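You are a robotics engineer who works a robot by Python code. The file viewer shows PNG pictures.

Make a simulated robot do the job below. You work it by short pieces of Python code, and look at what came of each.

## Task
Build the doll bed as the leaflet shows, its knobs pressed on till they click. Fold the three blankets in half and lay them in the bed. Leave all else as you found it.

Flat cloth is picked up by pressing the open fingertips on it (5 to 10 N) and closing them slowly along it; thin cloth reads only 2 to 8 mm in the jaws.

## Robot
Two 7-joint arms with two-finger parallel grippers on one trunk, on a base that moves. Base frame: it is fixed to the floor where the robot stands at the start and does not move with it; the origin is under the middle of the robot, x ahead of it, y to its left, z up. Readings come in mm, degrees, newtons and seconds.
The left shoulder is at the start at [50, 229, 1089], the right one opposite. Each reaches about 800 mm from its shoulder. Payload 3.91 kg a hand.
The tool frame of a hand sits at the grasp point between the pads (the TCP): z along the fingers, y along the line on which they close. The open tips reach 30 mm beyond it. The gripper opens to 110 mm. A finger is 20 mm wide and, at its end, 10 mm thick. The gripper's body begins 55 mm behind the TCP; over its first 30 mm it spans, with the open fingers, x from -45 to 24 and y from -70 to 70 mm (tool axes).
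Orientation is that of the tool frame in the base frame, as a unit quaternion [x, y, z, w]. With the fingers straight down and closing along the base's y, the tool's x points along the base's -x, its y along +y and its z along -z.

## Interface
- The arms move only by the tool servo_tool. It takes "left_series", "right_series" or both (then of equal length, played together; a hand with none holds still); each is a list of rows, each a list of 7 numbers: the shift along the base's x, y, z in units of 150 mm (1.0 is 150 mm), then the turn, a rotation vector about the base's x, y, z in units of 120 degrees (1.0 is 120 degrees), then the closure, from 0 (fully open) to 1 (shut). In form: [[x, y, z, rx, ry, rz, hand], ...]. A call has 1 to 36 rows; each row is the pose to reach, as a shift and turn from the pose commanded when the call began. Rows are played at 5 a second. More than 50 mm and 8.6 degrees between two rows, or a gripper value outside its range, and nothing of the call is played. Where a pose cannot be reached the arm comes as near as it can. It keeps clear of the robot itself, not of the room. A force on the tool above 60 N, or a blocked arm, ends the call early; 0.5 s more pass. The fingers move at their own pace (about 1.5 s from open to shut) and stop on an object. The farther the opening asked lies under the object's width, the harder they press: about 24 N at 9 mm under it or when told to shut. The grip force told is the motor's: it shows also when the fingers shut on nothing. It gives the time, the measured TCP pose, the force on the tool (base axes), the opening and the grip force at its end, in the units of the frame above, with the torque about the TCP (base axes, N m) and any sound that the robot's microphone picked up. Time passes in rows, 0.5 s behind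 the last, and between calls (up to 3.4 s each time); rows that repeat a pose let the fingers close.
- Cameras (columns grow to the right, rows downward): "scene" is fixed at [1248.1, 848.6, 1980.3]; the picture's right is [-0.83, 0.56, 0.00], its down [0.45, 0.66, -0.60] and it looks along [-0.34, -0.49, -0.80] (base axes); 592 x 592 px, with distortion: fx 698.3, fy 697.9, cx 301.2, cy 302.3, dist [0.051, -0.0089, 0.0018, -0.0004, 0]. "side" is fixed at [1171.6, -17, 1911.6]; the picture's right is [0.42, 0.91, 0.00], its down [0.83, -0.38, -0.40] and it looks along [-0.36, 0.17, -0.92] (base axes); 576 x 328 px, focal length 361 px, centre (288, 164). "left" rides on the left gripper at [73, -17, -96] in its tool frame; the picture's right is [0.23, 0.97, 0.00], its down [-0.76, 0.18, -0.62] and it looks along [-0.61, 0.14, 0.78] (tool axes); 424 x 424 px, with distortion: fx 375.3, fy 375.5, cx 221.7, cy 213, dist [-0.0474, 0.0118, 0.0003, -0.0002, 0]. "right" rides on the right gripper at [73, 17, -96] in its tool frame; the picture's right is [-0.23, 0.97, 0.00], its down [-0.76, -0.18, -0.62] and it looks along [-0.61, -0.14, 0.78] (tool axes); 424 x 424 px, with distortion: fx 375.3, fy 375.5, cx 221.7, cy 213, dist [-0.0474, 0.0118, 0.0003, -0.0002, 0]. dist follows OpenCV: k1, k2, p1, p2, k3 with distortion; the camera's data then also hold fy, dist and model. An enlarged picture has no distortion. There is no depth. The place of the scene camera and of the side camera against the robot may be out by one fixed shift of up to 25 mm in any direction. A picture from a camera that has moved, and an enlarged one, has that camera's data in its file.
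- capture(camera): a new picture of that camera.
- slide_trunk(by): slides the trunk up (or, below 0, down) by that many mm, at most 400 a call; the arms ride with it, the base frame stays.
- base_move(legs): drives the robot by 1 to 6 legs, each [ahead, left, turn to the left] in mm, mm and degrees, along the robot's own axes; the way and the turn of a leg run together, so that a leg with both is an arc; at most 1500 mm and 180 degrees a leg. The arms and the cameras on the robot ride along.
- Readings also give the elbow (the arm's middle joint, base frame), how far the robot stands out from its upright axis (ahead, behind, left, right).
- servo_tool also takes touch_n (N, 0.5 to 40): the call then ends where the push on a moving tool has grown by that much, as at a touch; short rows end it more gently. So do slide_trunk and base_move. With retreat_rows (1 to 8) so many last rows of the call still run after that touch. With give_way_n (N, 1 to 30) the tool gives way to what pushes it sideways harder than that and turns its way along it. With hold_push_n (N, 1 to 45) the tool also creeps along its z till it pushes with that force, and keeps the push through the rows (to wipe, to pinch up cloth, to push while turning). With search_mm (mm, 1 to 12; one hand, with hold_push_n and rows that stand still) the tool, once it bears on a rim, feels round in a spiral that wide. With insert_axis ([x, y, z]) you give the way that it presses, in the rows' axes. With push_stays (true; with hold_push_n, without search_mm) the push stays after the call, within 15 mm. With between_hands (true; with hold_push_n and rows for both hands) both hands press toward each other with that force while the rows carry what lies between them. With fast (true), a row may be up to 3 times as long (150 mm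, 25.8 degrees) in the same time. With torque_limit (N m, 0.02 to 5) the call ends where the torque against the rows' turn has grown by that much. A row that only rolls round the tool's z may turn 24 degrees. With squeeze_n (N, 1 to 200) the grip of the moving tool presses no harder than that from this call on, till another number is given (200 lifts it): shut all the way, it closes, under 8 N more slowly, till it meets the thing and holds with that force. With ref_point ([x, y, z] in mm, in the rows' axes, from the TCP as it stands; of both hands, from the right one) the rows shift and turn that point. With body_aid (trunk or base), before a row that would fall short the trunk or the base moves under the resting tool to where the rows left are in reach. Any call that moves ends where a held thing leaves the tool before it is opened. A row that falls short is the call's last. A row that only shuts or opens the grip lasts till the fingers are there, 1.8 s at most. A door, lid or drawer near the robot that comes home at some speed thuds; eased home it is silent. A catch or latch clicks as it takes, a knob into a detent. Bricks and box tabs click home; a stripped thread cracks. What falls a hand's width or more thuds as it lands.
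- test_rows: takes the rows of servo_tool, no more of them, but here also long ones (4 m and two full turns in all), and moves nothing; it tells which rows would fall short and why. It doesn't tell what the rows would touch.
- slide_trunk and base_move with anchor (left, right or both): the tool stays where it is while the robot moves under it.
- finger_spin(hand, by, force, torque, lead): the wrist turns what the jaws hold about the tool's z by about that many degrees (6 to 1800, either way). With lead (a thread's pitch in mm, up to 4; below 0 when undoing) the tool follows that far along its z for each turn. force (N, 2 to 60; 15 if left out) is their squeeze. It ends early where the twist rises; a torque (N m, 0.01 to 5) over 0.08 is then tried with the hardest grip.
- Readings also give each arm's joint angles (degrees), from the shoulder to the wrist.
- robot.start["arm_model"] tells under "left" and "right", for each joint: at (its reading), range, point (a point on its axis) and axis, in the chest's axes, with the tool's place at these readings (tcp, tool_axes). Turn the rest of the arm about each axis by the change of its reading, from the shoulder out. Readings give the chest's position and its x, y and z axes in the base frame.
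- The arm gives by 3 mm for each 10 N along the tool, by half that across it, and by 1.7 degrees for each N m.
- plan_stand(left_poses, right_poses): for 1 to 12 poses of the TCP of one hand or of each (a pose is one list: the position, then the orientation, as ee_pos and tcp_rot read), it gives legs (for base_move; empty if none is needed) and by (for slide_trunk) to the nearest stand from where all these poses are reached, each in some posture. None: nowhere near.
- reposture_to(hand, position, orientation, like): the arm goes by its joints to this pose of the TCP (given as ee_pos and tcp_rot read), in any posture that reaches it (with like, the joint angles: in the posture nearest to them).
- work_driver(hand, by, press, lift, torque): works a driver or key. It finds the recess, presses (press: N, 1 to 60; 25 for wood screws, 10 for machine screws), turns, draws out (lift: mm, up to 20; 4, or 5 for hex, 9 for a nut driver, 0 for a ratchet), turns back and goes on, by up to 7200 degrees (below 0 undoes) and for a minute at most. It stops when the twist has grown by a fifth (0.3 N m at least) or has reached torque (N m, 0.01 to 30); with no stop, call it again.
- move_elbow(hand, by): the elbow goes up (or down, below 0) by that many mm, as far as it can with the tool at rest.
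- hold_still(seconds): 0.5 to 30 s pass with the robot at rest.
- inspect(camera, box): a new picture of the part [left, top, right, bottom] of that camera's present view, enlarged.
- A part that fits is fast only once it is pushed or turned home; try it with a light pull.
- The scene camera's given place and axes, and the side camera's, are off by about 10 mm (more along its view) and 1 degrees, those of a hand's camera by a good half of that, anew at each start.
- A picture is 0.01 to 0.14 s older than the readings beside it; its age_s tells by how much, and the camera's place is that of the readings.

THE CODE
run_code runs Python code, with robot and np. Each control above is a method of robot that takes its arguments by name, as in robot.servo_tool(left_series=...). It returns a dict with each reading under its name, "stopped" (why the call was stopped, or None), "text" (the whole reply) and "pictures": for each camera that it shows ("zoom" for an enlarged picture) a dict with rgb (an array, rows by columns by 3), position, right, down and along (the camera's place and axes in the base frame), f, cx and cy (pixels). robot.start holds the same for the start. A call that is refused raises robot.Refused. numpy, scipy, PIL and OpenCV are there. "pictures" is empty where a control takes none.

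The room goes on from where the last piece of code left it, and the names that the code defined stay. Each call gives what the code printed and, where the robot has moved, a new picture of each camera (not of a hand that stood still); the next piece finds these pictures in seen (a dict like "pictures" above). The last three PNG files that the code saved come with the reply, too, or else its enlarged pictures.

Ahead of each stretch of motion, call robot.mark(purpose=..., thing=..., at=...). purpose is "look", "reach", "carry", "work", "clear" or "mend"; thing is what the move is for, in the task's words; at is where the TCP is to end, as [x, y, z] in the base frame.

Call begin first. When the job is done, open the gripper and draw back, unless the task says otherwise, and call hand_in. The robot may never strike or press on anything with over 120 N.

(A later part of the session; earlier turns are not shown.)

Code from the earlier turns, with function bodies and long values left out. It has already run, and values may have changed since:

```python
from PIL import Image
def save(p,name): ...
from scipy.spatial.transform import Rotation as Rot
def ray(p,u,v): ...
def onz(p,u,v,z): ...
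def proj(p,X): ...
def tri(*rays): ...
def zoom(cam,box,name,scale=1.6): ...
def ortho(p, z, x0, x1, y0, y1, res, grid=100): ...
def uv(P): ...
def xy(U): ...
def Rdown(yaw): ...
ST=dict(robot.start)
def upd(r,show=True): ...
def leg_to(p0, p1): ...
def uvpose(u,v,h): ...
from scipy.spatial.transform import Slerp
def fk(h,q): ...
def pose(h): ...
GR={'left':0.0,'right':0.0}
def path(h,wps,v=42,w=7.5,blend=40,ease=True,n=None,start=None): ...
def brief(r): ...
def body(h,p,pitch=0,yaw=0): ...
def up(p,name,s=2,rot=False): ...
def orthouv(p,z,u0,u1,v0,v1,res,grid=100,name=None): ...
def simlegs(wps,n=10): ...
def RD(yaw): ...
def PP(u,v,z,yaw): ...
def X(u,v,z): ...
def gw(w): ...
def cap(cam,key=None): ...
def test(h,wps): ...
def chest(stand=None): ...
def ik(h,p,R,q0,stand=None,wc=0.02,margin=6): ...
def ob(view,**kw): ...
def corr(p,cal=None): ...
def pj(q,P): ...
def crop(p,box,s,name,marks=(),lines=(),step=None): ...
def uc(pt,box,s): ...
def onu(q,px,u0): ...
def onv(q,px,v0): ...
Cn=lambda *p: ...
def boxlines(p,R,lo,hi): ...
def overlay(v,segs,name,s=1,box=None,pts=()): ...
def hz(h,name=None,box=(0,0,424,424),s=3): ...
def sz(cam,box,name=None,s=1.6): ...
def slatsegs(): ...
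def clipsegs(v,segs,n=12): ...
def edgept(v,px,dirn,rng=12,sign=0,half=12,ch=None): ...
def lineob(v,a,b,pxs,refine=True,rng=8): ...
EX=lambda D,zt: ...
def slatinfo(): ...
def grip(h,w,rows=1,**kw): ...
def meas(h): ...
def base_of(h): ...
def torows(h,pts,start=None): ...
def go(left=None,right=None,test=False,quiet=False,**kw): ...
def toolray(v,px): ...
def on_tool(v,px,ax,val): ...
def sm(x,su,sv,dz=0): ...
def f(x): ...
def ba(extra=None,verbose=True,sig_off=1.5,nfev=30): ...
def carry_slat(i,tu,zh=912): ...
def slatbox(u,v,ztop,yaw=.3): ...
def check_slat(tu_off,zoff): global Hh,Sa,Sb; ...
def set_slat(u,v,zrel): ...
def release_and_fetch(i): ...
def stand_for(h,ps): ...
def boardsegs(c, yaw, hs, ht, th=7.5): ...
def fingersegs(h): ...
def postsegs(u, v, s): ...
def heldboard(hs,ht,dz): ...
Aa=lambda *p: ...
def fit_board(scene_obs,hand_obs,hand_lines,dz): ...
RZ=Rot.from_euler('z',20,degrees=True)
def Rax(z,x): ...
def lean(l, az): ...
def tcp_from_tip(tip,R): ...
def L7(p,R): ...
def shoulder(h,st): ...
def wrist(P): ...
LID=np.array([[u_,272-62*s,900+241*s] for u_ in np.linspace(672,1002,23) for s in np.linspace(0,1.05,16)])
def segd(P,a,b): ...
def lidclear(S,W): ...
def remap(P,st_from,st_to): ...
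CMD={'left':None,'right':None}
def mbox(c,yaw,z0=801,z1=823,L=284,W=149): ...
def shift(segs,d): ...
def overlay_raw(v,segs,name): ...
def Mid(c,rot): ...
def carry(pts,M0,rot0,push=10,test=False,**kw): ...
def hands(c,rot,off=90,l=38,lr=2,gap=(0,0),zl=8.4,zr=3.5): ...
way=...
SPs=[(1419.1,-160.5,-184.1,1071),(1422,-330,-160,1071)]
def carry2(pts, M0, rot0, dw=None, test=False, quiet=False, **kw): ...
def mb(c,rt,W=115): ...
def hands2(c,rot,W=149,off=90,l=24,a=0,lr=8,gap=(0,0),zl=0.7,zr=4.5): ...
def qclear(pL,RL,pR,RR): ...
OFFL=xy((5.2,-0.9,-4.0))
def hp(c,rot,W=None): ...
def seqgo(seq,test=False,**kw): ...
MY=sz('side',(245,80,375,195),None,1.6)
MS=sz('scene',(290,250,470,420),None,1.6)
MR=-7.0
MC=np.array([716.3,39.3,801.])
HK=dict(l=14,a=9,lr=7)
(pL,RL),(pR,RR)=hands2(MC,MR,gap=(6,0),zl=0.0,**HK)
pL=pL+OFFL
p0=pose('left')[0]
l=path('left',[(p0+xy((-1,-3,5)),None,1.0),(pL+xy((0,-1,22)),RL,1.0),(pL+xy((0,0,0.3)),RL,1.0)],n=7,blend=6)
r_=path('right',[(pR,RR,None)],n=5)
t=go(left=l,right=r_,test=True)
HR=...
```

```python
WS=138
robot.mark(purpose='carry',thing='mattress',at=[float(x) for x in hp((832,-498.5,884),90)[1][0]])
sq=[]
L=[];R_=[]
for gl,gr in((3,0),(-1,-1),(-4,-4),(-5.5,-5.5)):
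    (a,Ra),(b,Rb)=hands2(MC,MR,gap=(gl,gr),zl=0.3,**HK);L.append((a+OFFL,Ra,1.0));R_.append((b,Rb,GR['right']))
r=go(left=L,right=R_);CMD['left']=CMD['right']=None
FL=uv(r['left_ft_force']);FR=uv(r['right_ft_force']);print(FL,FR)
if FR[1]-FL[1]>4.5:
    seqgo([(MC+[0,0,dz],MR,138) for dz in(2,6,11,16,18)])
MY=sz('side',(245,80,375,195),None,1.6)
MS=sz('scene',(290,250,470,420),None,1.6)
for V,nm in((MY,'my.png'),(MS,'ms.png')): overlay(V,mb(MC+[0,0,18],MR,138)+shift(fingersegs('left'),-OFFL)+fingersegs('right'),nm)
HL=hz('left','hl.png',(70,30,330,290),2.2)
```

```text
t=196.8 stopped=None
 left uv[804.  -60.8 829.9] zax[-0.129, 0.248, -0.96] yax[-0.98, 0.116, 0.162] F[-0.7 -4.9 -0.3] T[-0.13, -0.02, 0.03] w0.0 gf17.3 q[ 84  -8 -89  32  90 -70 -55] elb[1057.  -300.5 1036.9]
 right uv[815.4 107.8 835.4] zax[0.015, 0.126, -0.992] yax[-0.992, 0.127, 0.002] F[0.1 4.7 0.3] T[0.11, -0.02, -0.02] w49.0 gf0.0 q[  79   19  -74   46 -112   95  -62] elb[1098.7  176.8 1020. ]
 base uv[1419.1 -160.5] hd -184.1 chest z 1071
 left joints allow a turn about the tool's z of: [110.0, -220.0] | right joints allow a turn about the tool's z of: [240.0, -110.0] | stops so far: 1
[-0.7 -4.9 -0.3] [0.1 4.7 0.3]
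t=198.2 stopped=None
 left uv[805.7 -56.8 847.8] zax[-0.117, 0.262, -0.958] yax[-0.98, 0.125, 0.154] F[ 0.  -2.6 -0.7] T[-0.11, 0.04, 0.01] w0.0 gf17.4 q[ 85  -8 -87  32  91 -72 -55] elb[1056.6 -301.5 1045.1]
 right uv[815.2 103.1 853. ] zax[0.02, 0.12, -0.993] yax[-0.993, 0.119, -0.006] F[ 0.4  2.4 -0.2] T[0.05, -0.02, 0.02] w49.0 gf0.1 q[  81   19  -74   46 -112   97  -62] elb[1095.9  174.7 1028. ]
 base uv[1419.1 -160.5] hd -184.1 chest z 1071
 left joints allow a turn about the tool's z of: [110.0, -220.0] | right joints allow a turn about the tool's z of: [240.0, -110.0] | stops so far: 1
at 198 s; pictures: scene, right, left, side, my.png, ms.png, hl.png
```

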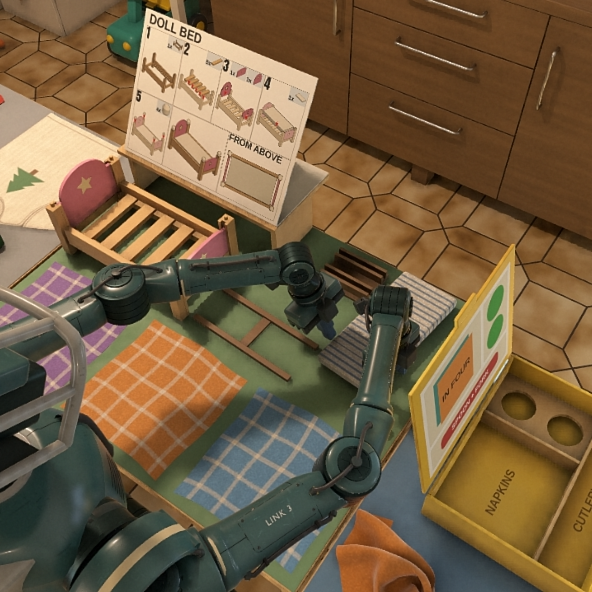

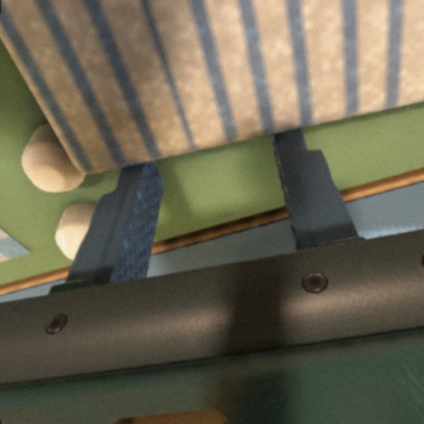

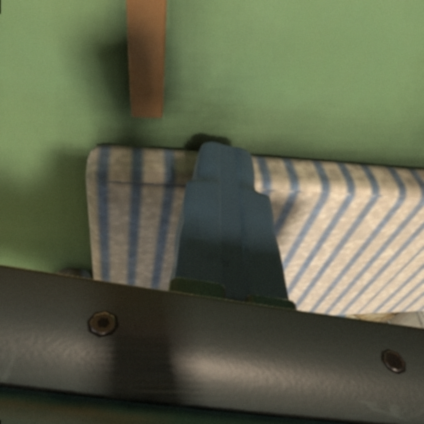

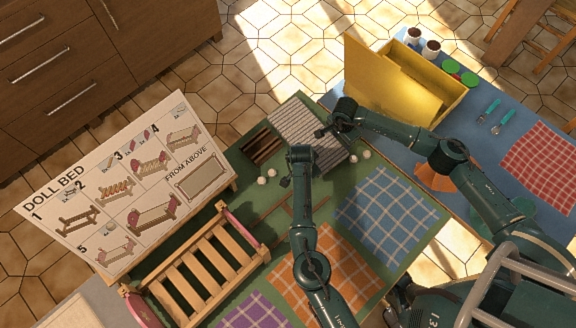

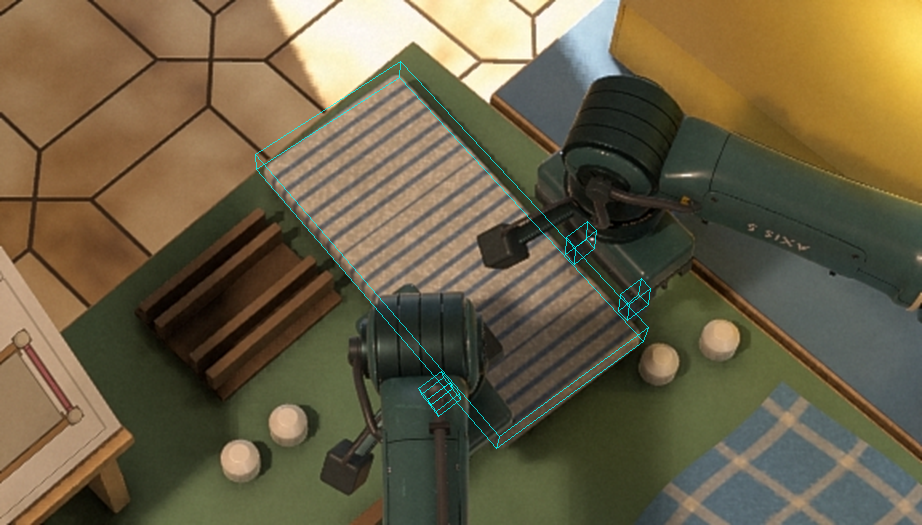

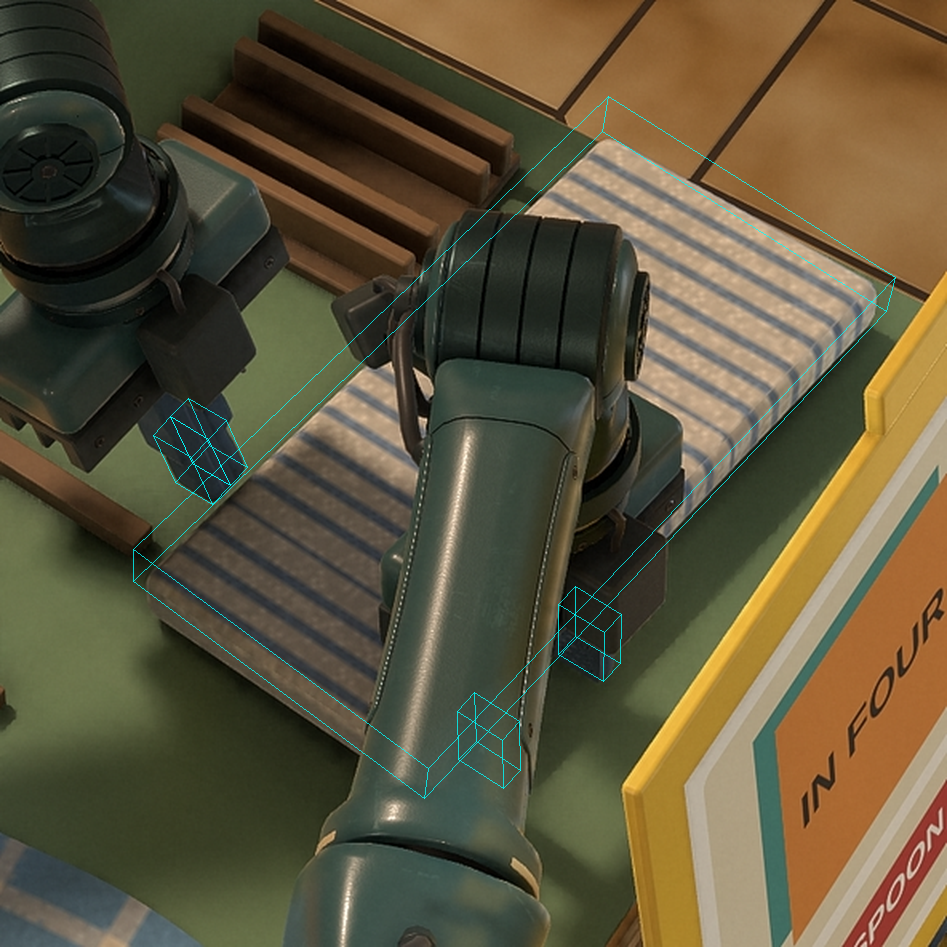

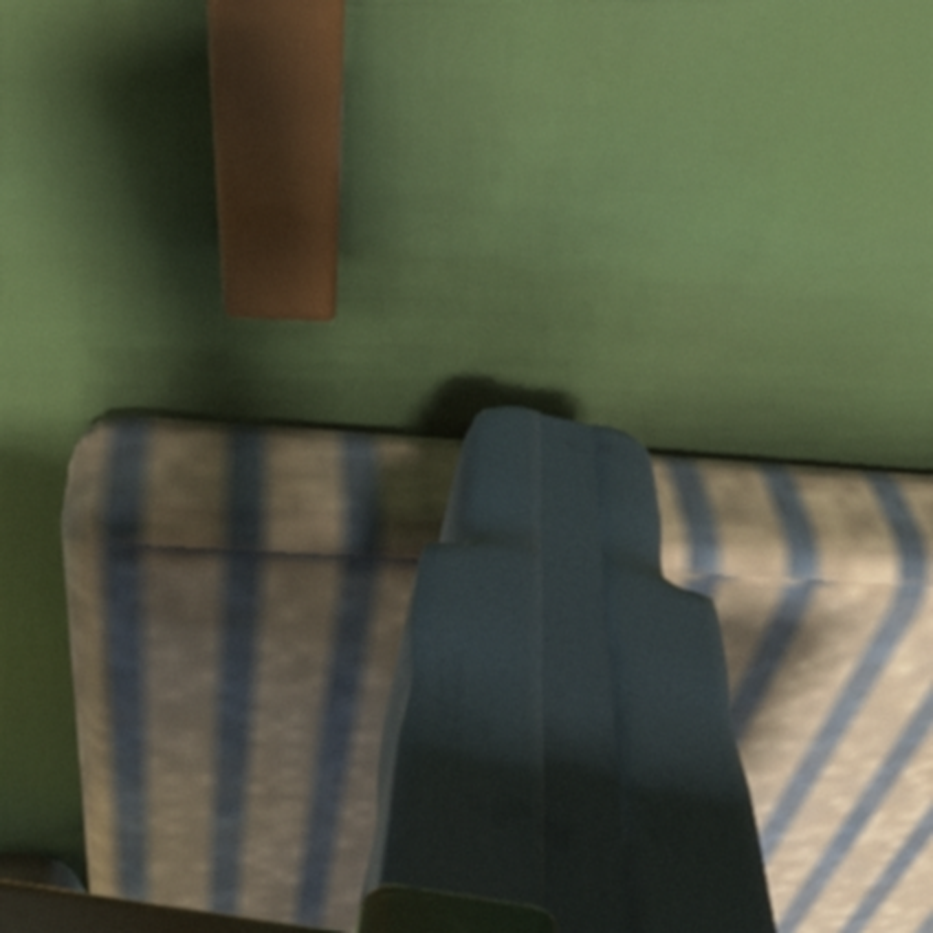

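```python
S3=sz('scene',(300,315,370,395),'s3.png',1.5)
S5=sz('scene',(395,265,470,335),'s5.png',1.5)
Y3=sz('side',(258,85,318,130),'y3.png',1.6)
Y4=sz('side',(295,135,355,180),None,1.6)
```

```text
at 198 s; pictures: s3.png, s5.png, y3.png
```

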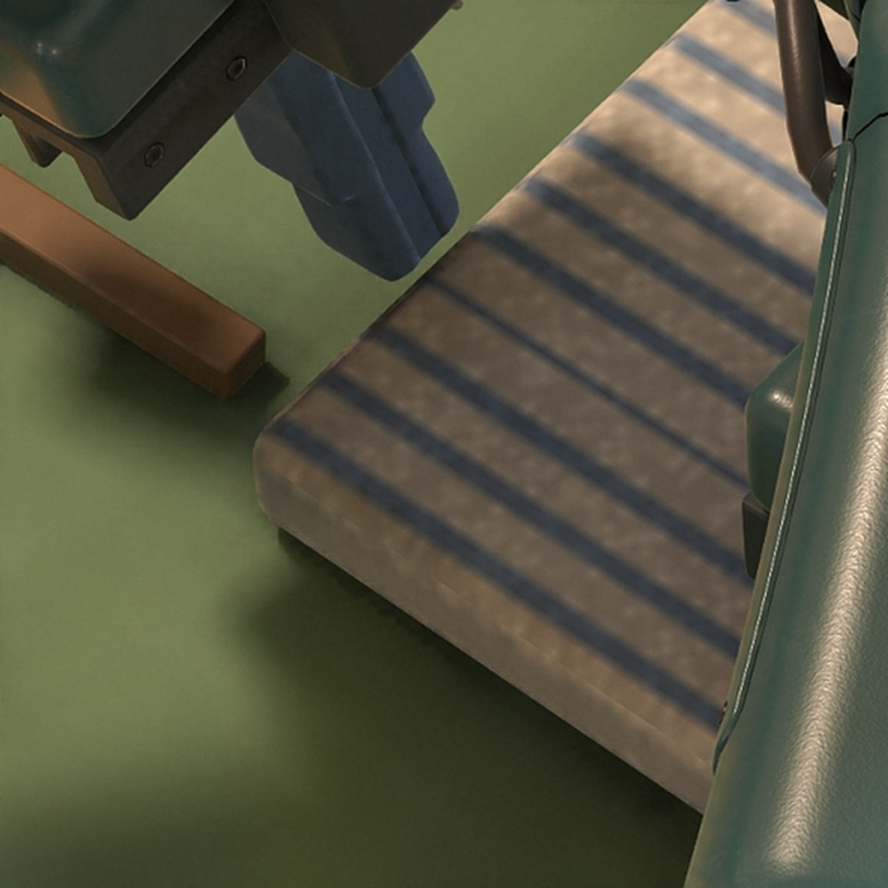

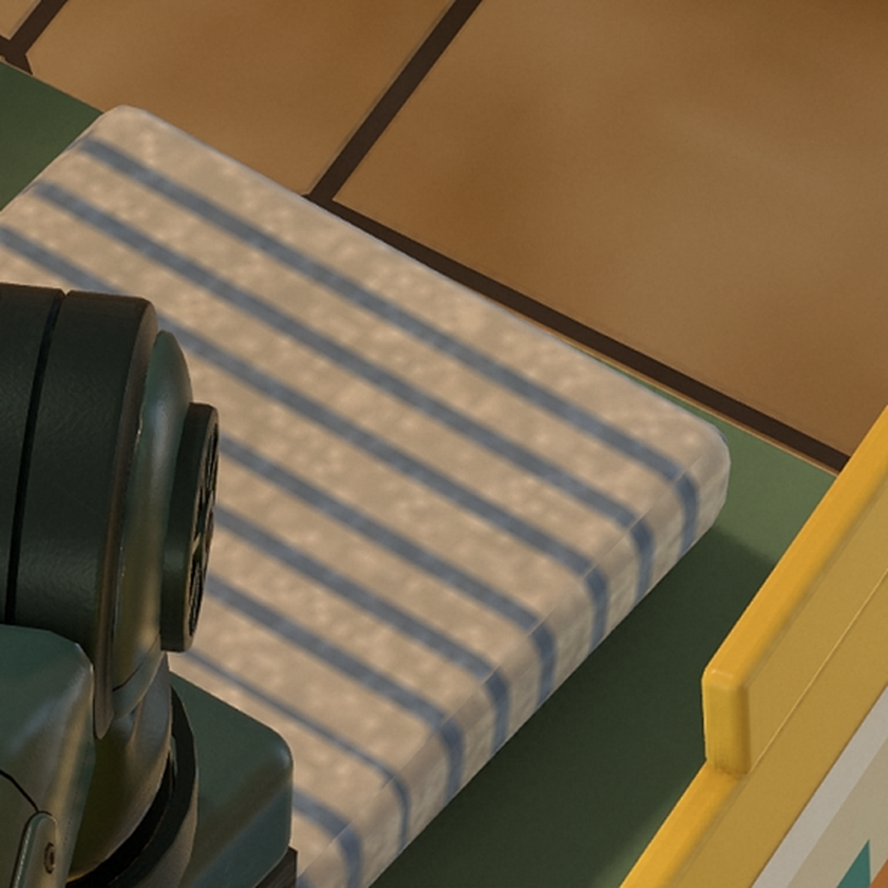

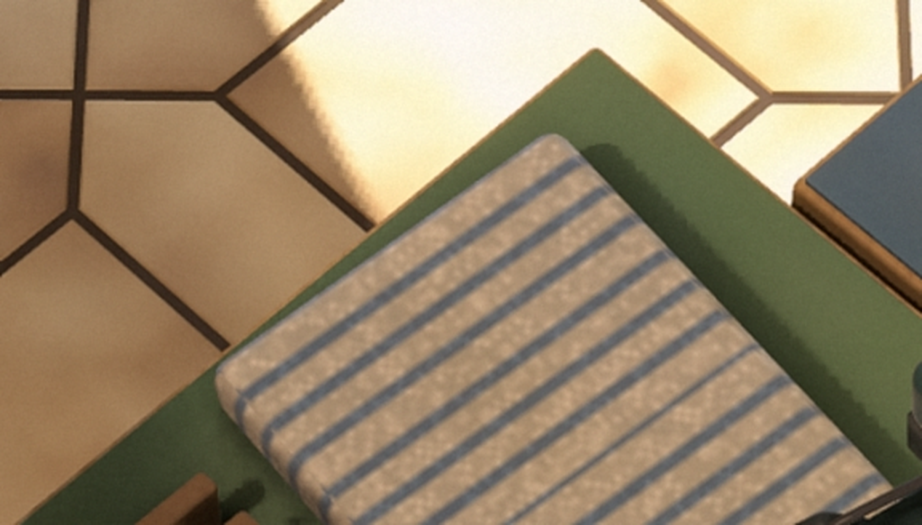

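```python
for nm,A_,ps,B_,py in [('stripe1 -v top far',S5,(85,142),Y3,(240,396)),('stripe1 +v top far',S5,(682,480),Y3,(577,160)),('far -v top',S5,(125,107),Y3,(219,371)),('far +v top',S5,(718,432),Y3,(553,135))]:
    P,e=tri(ray(corr(A_),*ps),ray(corr(B_),*py));print(nm,uv(P),e)
for h in('left','right'):
    p,R=pose(h);p=p-(OFFL if h=='left' else 0);w=ST[h+'_width']/2
    print(h,[uv(p+R.apply([x,y,30])).tolist() for x in(-10,10) for y in(-w-10,w+10)])
q=corr(S3)
for z in (823,826,829): print(z,[uv(onz(q,*p,z)).tolist() for p in((262,434),(420,279),(600,108))])
Image.fromarray(Y4['rgb']).save('y4.png')
HR=hz('right','hr.png',s=2)
```

```text
stripe1 -v top far [581.   -8.3 822.1] [0.2, 0.2]
stripe1 +v top far [596.9 117.  833.2] [0.3, 0.3]
far -v top [570.   -6.6 821.7] [0.4, 0.4]
far +v top [585.8 117.6 834.8] [0.7, 0.7]
left [[808.3533571593115, -39.69684293231319, 823.9438707761173], [788.7495735138938, -37.204109959142414, 827.0224985724128], [805.1590068116614, -58.8368374489161, 819.1006553399757], [785.5552231662438, -56.34410447574524, 822.1792831362712]]
right [[851.2508994084644, 112.4455192532962, 824.6294265935737], [782.7425858547422, 120.65927600303814, 824.2484094273939], [848.9010616060248, 92.73347146973549, 822.1976711616181], [780.3927480523023, 100.9472282194775, 821.8166539954384]]
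823 [[846.7024947399298, -41.808504418459364, 823.0], [803.6681269539805, -36.94062944358623, 823.0], [754.1895843176854, -30.559632432946074, 823.0]]
826 [[848.2972130918778, -40.74486152074391, 826.0], [805.3747667381186, -35.889646649107846, 826.0], [756.0249051918325, -29.525244986813078, 826.0]]
829 [[849.8919314438257, -39.681218623028485, 829.0], [807.0814065222569, -34.83866385462943, 829.0], [757.8602260659796, -28.490857540680082, 829.0]]
at 198 s; pictures: y4.png, hr.png
```

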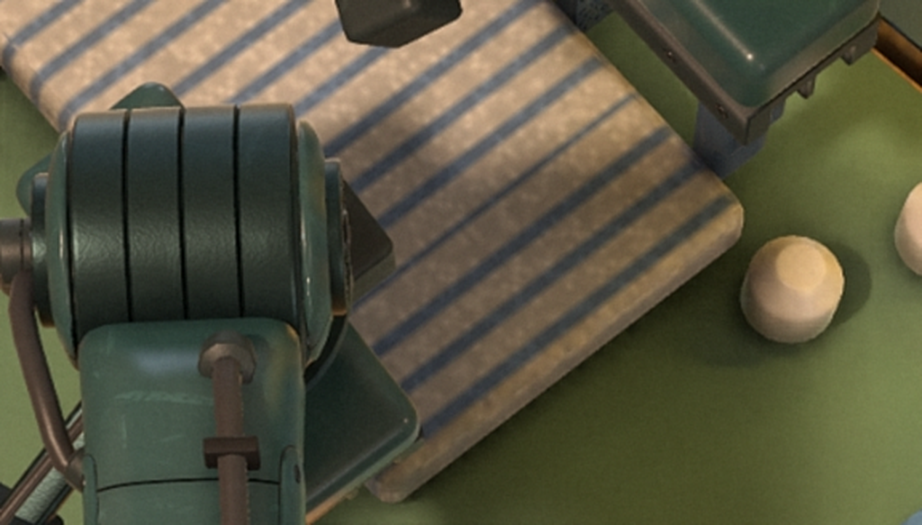

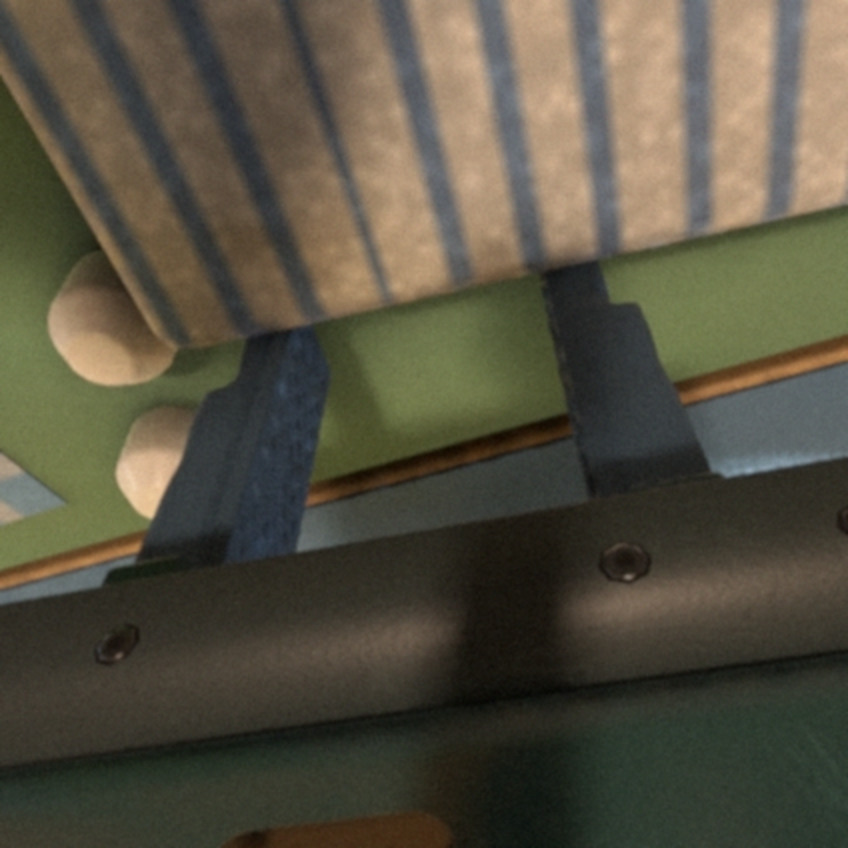

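```python
r=robot.hold_still(seconds=2);upd(r,False);brief(r);print({k:v for k,v in r.items() if 'mean' in k})
S5b=sz('scene',(395,265,470,335),'s5.png',1.5)
HRb=hz('right','hr.png',s=2)
S3b=sz('scene',(300,315,370,395),'s3.png',1.5)
```

```text
t=200.2 stopped=None
 left uv[805.8 -56.4 847.9] zax[-0.116, 0.267, -0.957] yax[-0.98, 0.124, 0.153] F[ 0.2 -1.1 -0.3] T[-0.07, 0.04, 0.02] w0.0 gf17.2 q[ 85  -8 -87  33  91 -72 -55] elb[1056.7 -301.6 1044. ]
 right uv[815.  102.2 853.3] zax[0.018, 0.119, -0.993] yax[-0.993, 0.116, -0.004] F[ 0.5  1.  -0.4] T[0.01, 0.03, 0.01] w49.0 gf0.2 q[  81   19  -73   47 -112   97  -62] elb[1095.9  174.7 1028. ]
 base uv[1419.1 -160.5] hd -184.1 chest z 1071
 stops so far: 1
{'left_mean force': [0.46, -1.67, -0.49], 'right_mean force': [0.03, 1.68, -0.38]}
at 200 s; pictures: scene, side, s5.png, hr.png, s3.png
```

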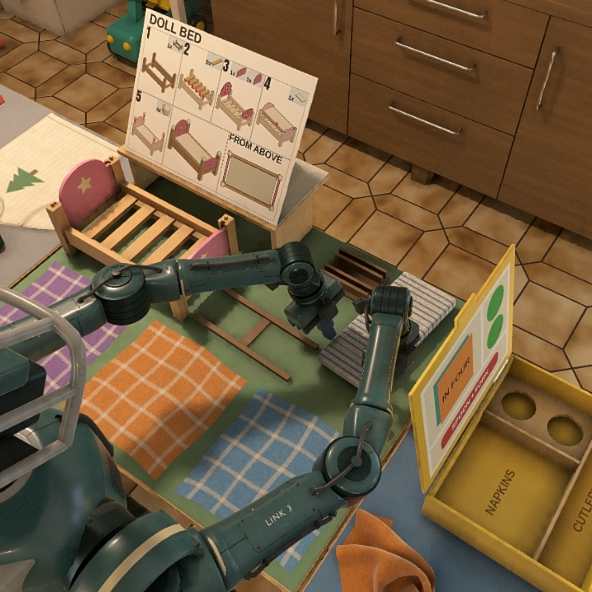

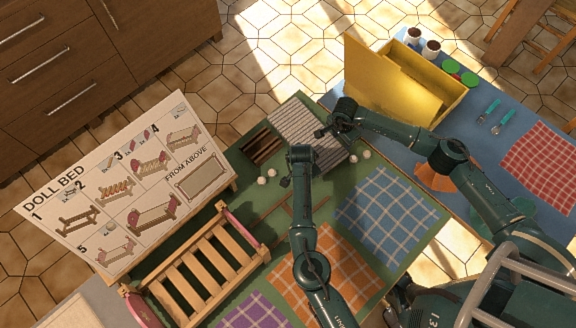

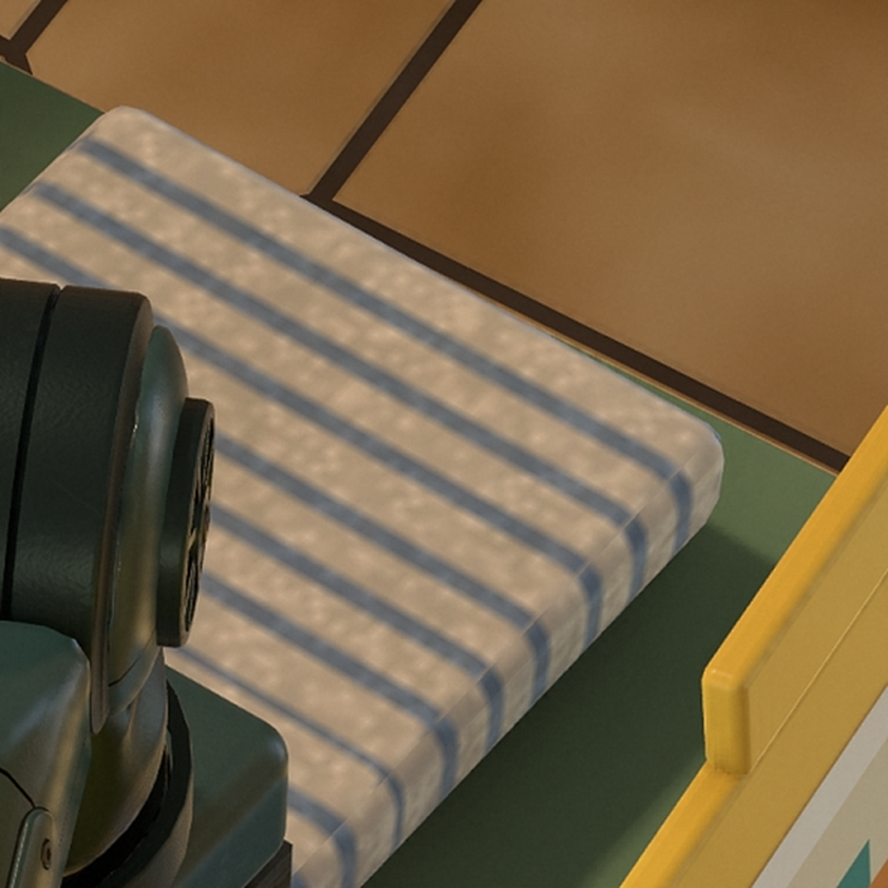

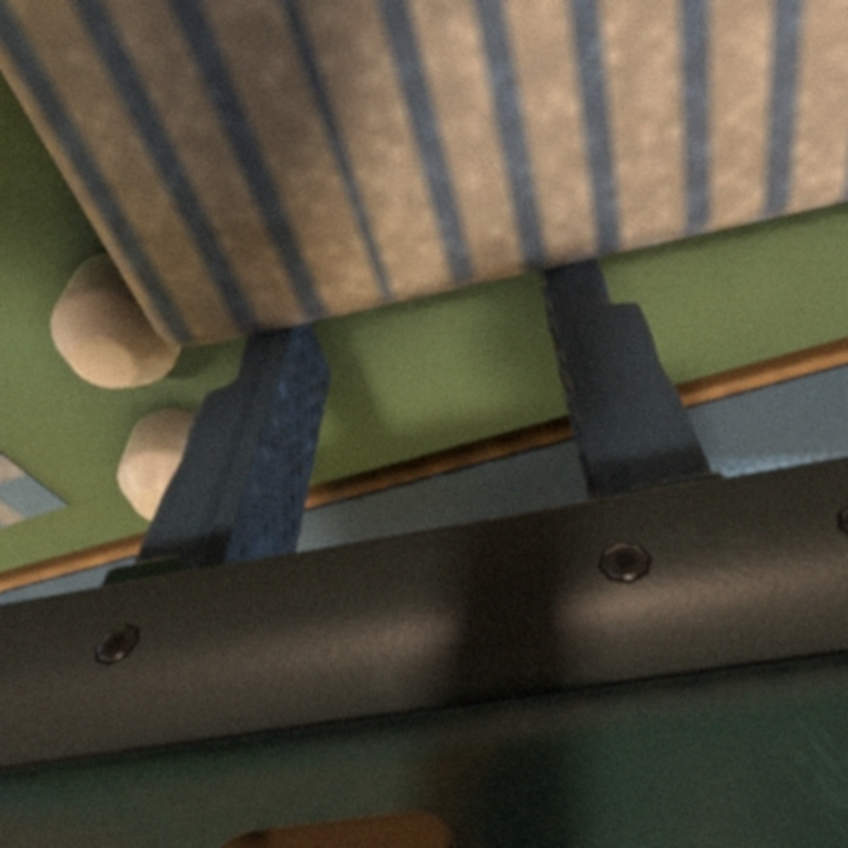

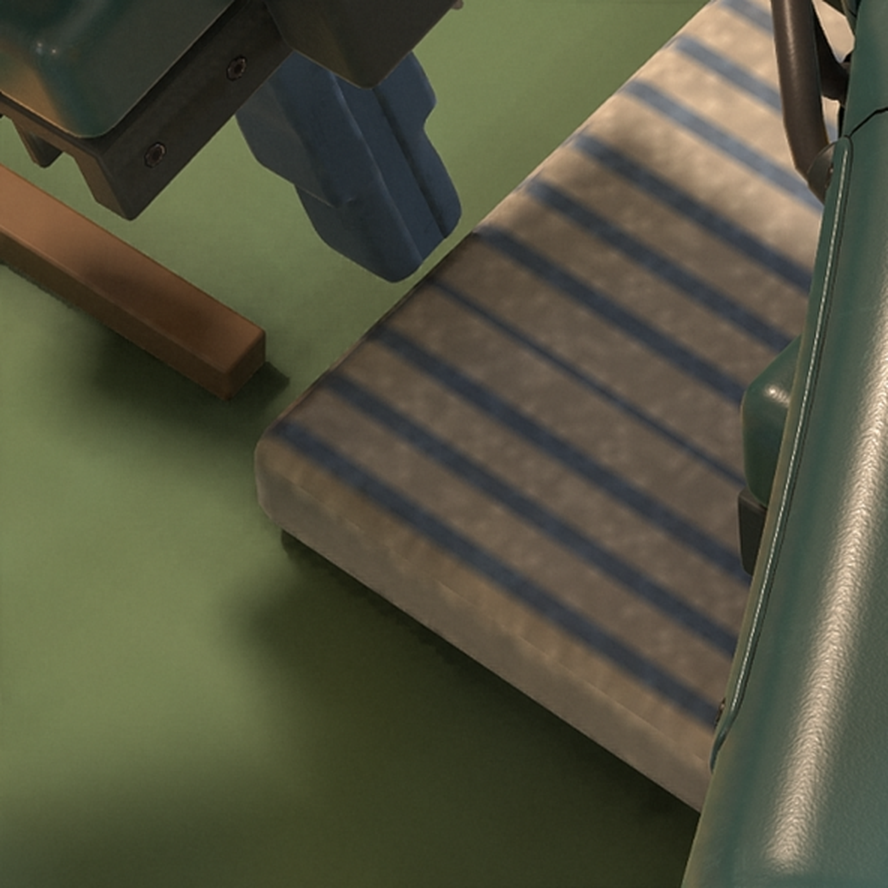

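```python
def hands3(c,rot,W=149,offl=40,offr=65,l=-1,a=20,lr=3,gap=(0,0),wl=5,zl=0.5,zr=2.5,roll=0,pitch=0):
    # c: bottom centre of mattress; R flipped (camera outward)
    Rm=Rot.from_euler('z',rot,degrees=True)*Rot.from_euler('y',pitch,degrees=True)*Rot.from_euler('x',roll,degrees=True);Rw=RZ*Rm*RZ.inv()
    Rr=Rax(lean(lr,-90),[0,1,0]);Rl=RZ*Rot.from_euler('y',a,degrees=True)*RZ.inv()*Rax(lean(l,-90),[0,-1,0])
    Ru=RZ.inv()*Rl;cs=np.array([Ru.apply([x,y,0]) for x in(-10,10) for y in(-10-wl/2,10+wl/2)])
    zt=zl-cs[:,2].min()
    tr=np.array(c)+Rm.apply([offr,W/2+10+18*np.sin(np.radians(max(lr,0)))+gap[1],zr])
    tl=np.array(c)+Rm.apply([offl-(20-zt)*np.tan(np.radians(a)),-W/2-10-gap[0],zt])
    return (tcp_from_tip(tl,Rw*Rl),Rw*Rl),(tcp_from_tip(tr,Rw*Rr),Rw*Rr)
qL0=np.array(ST['left_joint angles']);qR0=np.array(ST['right_joint angles']).copy();qR0[6]+=180
MC=np.array([716.8,40.,801.])
for a_ in (15,22,28):
  for st in [(1419,-160,-184,1071),(1419,-220,-184,1071),(1419,-260,-186,1071),(1419,-260,-192,1071),(1419,-300,-192,1071)]:
    (a,Ra),(b,Rb)=hands3(MC,MR,W=112,a=a_)
    ql,e1,el=ik('left',a+OFFL,Ra,qL0,stand=st);(a2,_),(b2,_)=hands3(MC,MR,W=155,a=a_);qr,e2,er=ik('right',b2,Rb,qR0,stand=st)
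    print(a_,st,'L',np.round(ql),round(e1,1),'R',np.round(qr),round(e2,1),'clear',qclear(a,Ra,b,Rb))
```

```text
15 (1419, -160, -184, 1071) L [ 84. -23. -90.  11.  77. -69. -57.] 35.6 R [ 87.  15. -97.  32. -88.  85. 110.] 0.0 clear 29
15 (1419, -220, -184, 1071) L [ 84. -23. -90.  18.  75. -68. -49.] 67.4 R [ 87.  17. -98.  25. -86.  84. 101.] 0.0 clear 29
15 (1419, -260, -186, 1071) L [ 84. -23. -90.  20.  74. -67. -46.] 82.9 R [  85.   10.  -77.    8. -105.   86.   88.] 6.8 clear 29
15 (1419, -260, -192, 1071) L [ 84. -23. -90.  10.  76. -68. -49.] 59.7 R [  84.    4.  -71.    8. -112.   84.   89.] 26.8 clear 29
15 (1419, -300, -192, 1071) L [ 84. -23. -90.  15.  74. -67. -45.] 83.5 R [  85.    7.  -78.    8. -106.   83.   85.] 34.8 clear 29
22 (1419, -160, -184, 1071) L [ 83. -23. -90.  13.  72. -65. -53.] 18.4 R [ 87.  15. -97.  32. -88.  85. 110.] 0.0 clear 29
22 (1419, -220, -184, 1071) L [ 83. -23. -90.  20.  69. -64. -45.] 51.9 R [ 87.  17. -98.  25. -86.  84. 101.] 0.0 clear 29
22 (1419, -260, -186, 1071) L [ 83. -23. -90.  22.  67. -64. -42.] 68.1 R [  85.   10.  -77.    8. -105.   86.   88.] 6.8 clear 29
22 (1419, -260, -192, 1071) L [ 83. -23. -90.  12.  70. -65. -45.] 44.1 R [  84.    4.  -71.    8. -112.   84.   89.] 26.8 clear 29
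22 (1419, -300, -192, 1071) L [ 83. -23. -90.  17.  68. -64. -41.] 69.0 R [  85.    7.  -78.    8. -106.   83.   85.] 34.8 clear 29
28 (1419, -160, -184, 1071) L [ 82. -23. -90.  15.  66. -62. -49.] 4.6 R [ 87.  15. -97.  32. -88.  85. 110.] 0.0 clear 32
28 (1419, -220, -184, 1071) L [ 82. -23. -90.  22.  62. -61. -41.] 39.6 R [ 87.  17. -98.  25. -86.  84. 101.] 0.0 clear 32
28 (1419, -260, -186, 1071) L [ 82. -23. -90.  23.  61. -61. -38.] 56.5 R [  85.   10.  -77.    8. -105.   86.   88.] 6.8 clear 32
28 (1419, -260, -192, 1071) L [ 82. -23. -90.  14.  63. -62. -41.] 31.8 R [  84.    4.  -71.    8. -112.   84.   89.] 26.8 clear 32
28 (1419, -300, -192, 1071) L [ 82. -23. -90.  18.  61. -61. -37.] 57.6 R [  85.    7.  -78.    8. -106.   83.   85.] 34.8 clear 32
at 200 s; pictures: none, as the robot has not moved
```

```python
for a_,ol in ((22,40),(28,40),(22,60),(28,55),(33,50)):
  for st in [(1419,-160,-184,1071),(1419,-120,-184,1071),(1419,-130,-190,1071),(1419,-160,-190,1071)]:
    (a,Ra),(b,Rb)=hands3(MC,MR,W=112,a=a_,offl=ol)
    ql,e1,el=ik('left',a+OFFL,Ra,qL0,stand=st);(a2,_),(b2,_)=hands3(MC,MR,W=155,a=a_,offl=ol);qr,e2,er=ik('right',b2,Rb,qR0,stand=st)
    print(a_,ol,st,'L',np.round(ql),round(e1,1),'R',np.round(qr),round(e2,1),er.round(),'clear',qclear(a,Ra,b,Rb))
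```

```text
22 40 (1419, -160, -184, 1071) L [ 83. -23. -90.  13.  72. -65. -53.] 18.4 R [ 87.  15. -97.  32. -88.  85. 110.] 0.0 [1086.  155. 1054.] clear 29
22 40 (1419, -120, -184, 1071) L [ 83. -20. -91.  13.  75. -66. -56.] 0.1 R [  89.   11. -103.   33.  -82.   83.  114.] 0.0 [1081.  176. 1061.] clear 29
22 40 (1419, -130, -190, 1071) L [ 84.  -4. -91.  36.  70. -70. -43.] 0.0 R [  85.   -6.  -84.    8. -100.   86.  101.] 7.9 [1100.  106. 1047.] clear 29
22 40 (1419, -160, -190, 1071) L [ 84. -15. -92.  19.  73. -68. -49.] 0.0 R [ 85.  -3. -89.   8. -95.  85.  98.] 8.7 [1100.   91. 1047.] clear 29
28 40 (1419, -160, -184, 1071) L [ 82. -23. -90.  15.  66. -62. -49.] 4.6 R [ 87.  15. -97.  32. -88.  85. 110.] 0.0 [1086.  155. 1054.] clear 32
28 40 (1419, -120, -184, 1071) L [ 83. -10. -91.  35.  65. -65. -42.] 0.0 R [  89.   11. -103.   33.  -82.   83.  114.] 0.0 [1081.  176. 1061.] clear 32
28 40 (1419, -130, -190, 1071) L [ 83.   1. -92.  47.  62. -67. -34.] 0.0 R [  85.   -6.  -84.    8. -100.   86.  101.] 7.9 [1100.  106. 1047.] clear 32
28 40 (1419, -160, -190, 1071) L [ 83.  -7. -92.  36.  64. -66. -37.] 0.0 R [ 85.  -3. -89.   8. -95.  85.  98.] 8.7 [1100.   91. 1047.] clear 32
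22 60 (1419, -160, -184, 1071) L [ 83. -23. -90.  15.  71. -67. -51.] 3.5 R [ 87.  15. -97.  32. -88.  85. 110.] 0.0 [1086.  155. 1054.] clear 31
22 60 (1419, -120, -184, 1071) L [ 83.  -9. -91.  36.  70. -70. -43.] 0.0 R [  89.   11. -103.   33.  -82.   83.  114.] 0.0 [1081.  176. 1061.] clear 31
22 60 (1419, -130, -190, 1071) L [ 84.   1. -92.  48.  68. -72. -36.] 0.0 R [  85.   -6.  -84.    8. -100.   86.  101.] 7.9 [1100.  106. 1047.] clear 31
22 60 (1419, -160, -190, 1071) L [ 84.  -7. -91.  37.  69. -71. -39.] 0.0 R [ 85.  -3. -89.   8. -95.  85.  98.] 8.7 [1100.   91. 1047.] clear 31
28 55 (1419, -160, -184, 1071) L [ 82. -17. -91.  27.  65. -65. -42.] 0.0 R [ 87.  15. -97.  32. -88.  85. 110.] 0.0 [1086.  155. 1054.] clear 34
28 55 (1419, -120, -184, 1071) L [ 82.  -6. -91.  44.  62. -67. -36.] 0.0 R [  89.   11. -103.   33.  -82.   83.  114.] 0.0 [1081.  176. 1061.] clear 34
28 55 (1419, -130, -190, 1071) L [ 83.   3. -92.  54.  61. -69. -30.] 0.0 R [  85.   -6.  -84.    8. -100.   86.  101.] 7.9 [1100.  106. 1047.] clear 34
28 55 (1419, -160, -190, 1071) L [ 83.  -3. -92.  45.  61. -68. -32.] 0.0 R [ 85.  -3. -89.   8. -95.  85.  98.] 8.7 [1100.   91. 1047.] clear 34
33 50 (1419, -160, -184, 1071) L [ 81. -14. -91.  35.  57. -63. -35.] 0.0 R [ 87.  15. -97.  32. -88.  85. 110.] 0.0 [1086.  155. 1054.] clear 35
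33 50 (1419, -120, -184, 1071) L [ 81.  -4. -91.  49.  56. -65. -31.] 0.0 R [  89.   11. -103.   33.  -82.   83.  114.] 0.0 [1081.  176. 1061.] clear 35
33 50 (1419, -130, -190, 1071) L [ 82.   5. -92.  58.  55. -67. -26.] 0.0 R [  85.   -6.  -84.    8. -100.   86.  101.] 7.9 [1100.  106. 1047.] clear 35
33 50 (1419, -160, -190, 1071) L [ 82.  -2. -92.  49.  55. -67. -27.] 0.0 R [ 85.  -3. -89.   8. -95.  85.  98.] 8.7 [1100.   91. 1047.] clear 35
at 200 s; pictures: none, as the robot has not moved
```

```python
H3=dict(a=29,offl=55,offr=66,l=-1,lr=3)
def seqik(ps,st,ql,qr,show=False):
    worst=0;mq=99
    for c,rt,W,ro,pi in ps:
        (a,Ra),(b,Rb)=hands3(c,rt,W=W,roll=ro,pitch=pi,**H3)
        ql,e1,el=ik('left',a+OFFL,Ra,ql,stand=st);qr,e2,er=ik('right',b,Rb,qr,stand=st)
        worst=max(worst,e1,e2);mq=min(mq,ql[3],qr[3])
        if show: print('  ',np.round(c),rt,'L',np.round(ql),round(e1,1),el.round(),'R',np.round(qr),round(e2,1),er.round())
    return round(worst,1),round(mq),ql,qr
P1=[(MC,MR,155,0,0),(MC,MR,112,0,0),((722,36,850),-3,112,2,0),((745,0,910),12,112,4,0),((790,-60,960),40,112,6,0),((822,-95,968),66,112,6,0)]
_,_,ql1,qr1=seqik(P1,(1419.1,-160.5,-184.1,1071),qL0,qR0,True)
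P2=[((832,-498.5,968),90,112,6,0),((832,-498.5,920),90,112,4,-3),((832,-498.5,882),90,112,2,-7),((832,-498.5,882),90,155,2,-7)]
for st in [(1422,-330,-160),(1422,-360,-160),(1425,-330,-150),(1425,-360,-150),(1420,-360,-170),(1428,-340,-140)]:
    print(st,seqik(P2,st+(1071,),ql1,qr1)[:2])
seqik(P2,(1422,-360,-160,1071),ql1,qr1,True);
```

```text
[717.  40. 801.] -7.0 L [ 82. -10. -91.  38.  62. -65. -38.] 0.0 [1061. -288. 1029.] R [ 88.  15. -99.  32. -86.  84. 110.] 0.0 [1087.  155. 1057.]
   [717.  40. 801.] -7.0 L [ 82. -16. -90.  30.  62. -65. -40.] 0.0 [1072. -259. 1029.] R [  91.   12. -111.   31.  -74.   81.  111.] 0.0 [1082.  137. 1069.]
   [722  36 850] -3 L [ 87. -12. -90.  40.  63. -71. -32.] 0.0 [1061. -280. 1054.] R [  97.   12. -113.   34.  -73.   85.  109.] 0.0 [1084.  140. 1100.]
   [745   0 910] 12 L [ 96.  -6. -94.  57.  69. -82.  -8.] 0.0 [1053. -311. 1101.] R [ 104.   12. -115.   39.  -71.   89.   98.] 0.0 [1090.  138. 1139.]
   [790 -60 960] 40 L [ 114.   -8. -110.   66.   93.  -87.   26.] 0.0 [1078. -301. 1189.] R [ 111.    9. -115.   44.  -70.   89.   76.] 0.0 [1097.  124. 1172.]
   [822 -95 968] 66 L [ 116.  -17. -115.   54.  106.  -98.   45.] 0.0 [1097. -257. 1191.] R [ 110.    5. -113.   40.  -68.   87.   52.] 0.0 [1093.  101. 1172.]
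(1422, -330, -160) (np.float64(14.3), 8)
(1422, -360, -160) (np.float64(10.1), 8)
(1425, -330, -150) (np.float64(44.3), 38)
(1425, -360, -150) (np.float64(61.1), 47)
(1420, -360, -170) (np.float64(34.4), 8)
(1428, -340, -140) (np.float64(100.7), 58)
   [ 832. -498.  968.] 90 L [ 102.  -23.  -90.   43.   76. -111.   42.] 10.1 [1150. -554. 1127.] R [ 111.   12. -114.   45.  -69.   86.   49.] 0.0 [1010. -218. 1176.]
   [ 832. -498.  920.] 90 L [  96.  -23.  -90.   41.   74. -108.   42.] 6.1 [1146. -556. 1102.] R [ 106.   10. -114.   42.  -71.   86.   49.] 0.0 [1004. -231. 1149.]
   [ 832. -498.  882.] 90 L [  93.  -23.  -90.   39.   75. -105.   40.] 1.7 [1145. -556. 1085.] R [ 101.    5. -114.   35.  -74.   88.   46.] 0.0 [1005. -256. 1122.]
   [ 832. -498.  882.] 90 L [ 105.  -21. -112.   49.  103.  -94.   46.] 0.0 [1151. -566. 1138.] R [  95.   -6. -112.    8.  -76.   92.   32.] 1.5 [1026. -313. 1093.]
at 200 s; pictures: none, as the robot has not moved
```

```python
import itertools,time
t0=time.time()
def umin(hd):
    d=abs(hd+180);return 1416+17*min(1,d/40)
res=[]
for ro in (3,9):
  P2=[((832,-498.5,966),90,112,ro+2,0),((832,-498.5,882),90,112,ro,-6),((832,-498.5,882),90,152,ro,-6)]
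  for v0,hd in itertools.product((-260,-290,-320,-350),(-150,-156,-162,-168)):
    st=(umin(hd),v0,hd,1090)
    w,mq,ql,qr=seqik(P2,st,ql1,qr1);res.append((w,-mq,ro,st,np.round(ql),np.round(qr)))
res.sort(key=lambda x:(round(x[0]),x[1]))
for r in res[:10]: print(r)
print(time.time()-t0)
```

```text
(np.float64(0.0), -35, 9, (1426.2, -320, -156, 1090), array([ 101.,  -18., -109.,   57.,   90.,  -90.,   52.]), array([  99.,    7., -112.,   35.,  -80.,   83.,   51.]))
(np.float64(0.0), -30, 9, (1423.65, -350, -162, 1090), array([ 103.,  -14., -112.,   62.,   94.,  -89.,   58.]), array([  98.,    1., -109.,   30.,  -83.,   83.,   46.]))
(np.float64(0.0), -23, 9, (1428.75, -260, -150, 1090), array([  98.,  -17., -107.,   53.,   86.,  -89.,   43.]), array([  97.,    3., -112.,   23.,  -80.,   85.,   49.]))
(np.float64(0.1), -14, 9, (1426.2, -290, -156, 1090), array([ 101.,  -13., -110.,   61.,   90.,  -88.,   51.]), array([  95.,   -5., -110.,   14.,  -82.,   85.,   42.]))
(np.float64(3.8), -8, 9, (1423.65, -320, -162, 1090), array([ 103.,   -9., -112.,   67.,   93.,  -88.,   58.]), array([  94.,  -12., -104.,    8.,  -87.,   85.,   37.]))
(np.float64(7.3), -8, 3, (1423.65, -350, -162, 1090), array([ 103.,  -17., -113.,   54.,  100.,  -93.,   50.]), array([  93.,   -8., -108.,    8.,  -79.,   88.,   33.]))
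(np.float64(9.1), -8, 9, (1421.1, -350, -168, 1090), array([ 105.,   -5., -114.,   71.,   95.,  -89.,   64.]), array([  93.,  -15., -100.,    8.,  -91.,   84.,   34.]))
(np.float64(11.3), -8, 3, (1426.2, -320, -156, 1090), array([ 100.,  -21., -110.,   48.,   95.,  -94.,   43.]), array([  94.,   -4., -111.,    8.,  -77.,   89.,   35.]))
(np.float64(13.2), -39, 9, (1428.75, -290, -150, 1090), array([  98.,  -22., -106.,   50.,   85.,  -90.,   44.]), array([ 100.,   12., -113.,   39.,  -81.,   83.,   55.]))
(np.float64(14.5), -45, 9, (1426.2, -350, -156, 1090), array([  98.,  -22., -107.,   52.,   88.,  -92.,   52.]), array([ 101.,   14., -113.,   46.,  -81.,   82.,   53.]))
4.586251258850098
at 200 s; pictures: none, as the robot has not moved
```

```python
H3=dict(a=30,offl=50,offr=66,l=-1,lr=3)
from scipy.spatial import cKDTree
BODY=[((-24,-70,-100),(24,70,-55)),((-45,-20,-110),(-24,20,-55)),((-42,-42,-260),(42,42,-100))]
def hpts(h,p,R,w=None,step=7):
    bx=BODY+[((64,3,-125),(93,35,-87)) if h=='right' else ((64,-35,-125),(93,-3,-87))]
    if w is not None: bx=bx+[((-10,w/2,0),(10,w/2+10,30)),((-10,-w/2-10,0),(10,-w/2,30)),((-10,w/2,-55),(10,w/2+17,0)),((-10,-w/2-17,-55),(10,-w/2,0))]
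    o=[]
    for lo,hi in bx:
        g=np.stack(np.meshgrid(*[np.linspace(lo[i],hi[i],max(2,int((hi[i]-lo[i])/step)+1)) for i in range(3)]),-1).reshape(-1,3);o.append(p+R.apply(g))
    return np.vstack(o)
print(np.array(LID).shape,np.array(LID)[:2])
lidp=np.array([X(u,272-62*s,900+241*s) for u in np.arange(672,1003,6) for s in np.linspace(0,1.08,50)]);lidT=cKDTree(lidp)
nrm=xy(Rot.from_euler('z',MR,degrees=True).apply([0,1,0]))
pl,Rl=pose('left');pr,Rr=pose('right')
(pL,RL),(pR,RR)=hands3(MC,MR,gap=(7,6),**H3);pL=pL+OFFL
print(uv(pL),uv(pR))
wl=gw(5);wr=gw(100)
# right: back out, rise, roll 180 in 9 rows, sink
Rmid=[None]*9
Rr2=RR*Rot.from_euler('z',-180,degrees=True)
sl=Slerp([0,1],Rot.concatenate([Rr,Rr2]))
R_=[(pr+nrm*6+[0,0,-3],Rr,GR['right']),(pr+nrm*17+[0,0,0],sl(.1),GR['right']),(pr+nrm*19+[0,0,12],sl(.25),GR['right'])]
top=pR+[0,0,36]-nrm*6
angs=[12,35,58,81,104,127,150,171,180]
for i,an in enumerate(angs):
    s=(i+1)/len(angs);R_.append(((1-s)*(pr+nrm*19+[0,0,16])+s*top,sl(min(1,.25+s*1.0))*Rot.from_euler('z',an,degrees=True),GR['right']+(wr-GR['right'])*s))
R_+=[(pR+[0,0,27],RR,wr),(pR+[0,0,13],RR,wr),(pR+[0,0,3],RR,wr),(pR,RR,wr)]
L=[(pl-nrm*6,Rl,1.0),(pl-nrm*17+[0,0,2],Rl,1.0)]
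L+=path('left',[(pL+[0,0,22]-nrm*3,RL,wl),(pL+[0,0,1],RL,wl)],start=(L[-1][0],Rl),n=len(R_)-2,blend=10)
for (a,Ra,_),(b,Rb,g) in zip(L,R_):
    A=hpts('left',a,Ra,5);B=hpts('right',b,Rb,110*(1-g));print(round(cKDTree(A).query(B)[0].min()),round(lidT.query(B)[0].min()),end=' | ')
t=go(left=L,right=R_,test=True)
```

```text
(368, 3) [[672.  272.  900. ]
 [672.  267.7 916.9]]
[767.9 -58.2 829.9] [793.3 121.2 833.5]
40 91 | 62 78 | 67 70 | 72 61 | 94 54 | 78 56 | 76 67 | 71 56 | 77 45 | 88 36 | 91 42 | 87 45 | 90 41 | 87 45 | 85 47 | 85 48 | 16 right hand would fall short: row 12, 13, 14, 15, 16 (row 12: joint 7 at its end (1 is at the shoulder); short by 1.0 mm and 73.0 degrees; another posture of the arm reaches the last pose; with body_aid the robot looks for a place from which the rows are in reach)
at 200 s; pictures: scene, side
```

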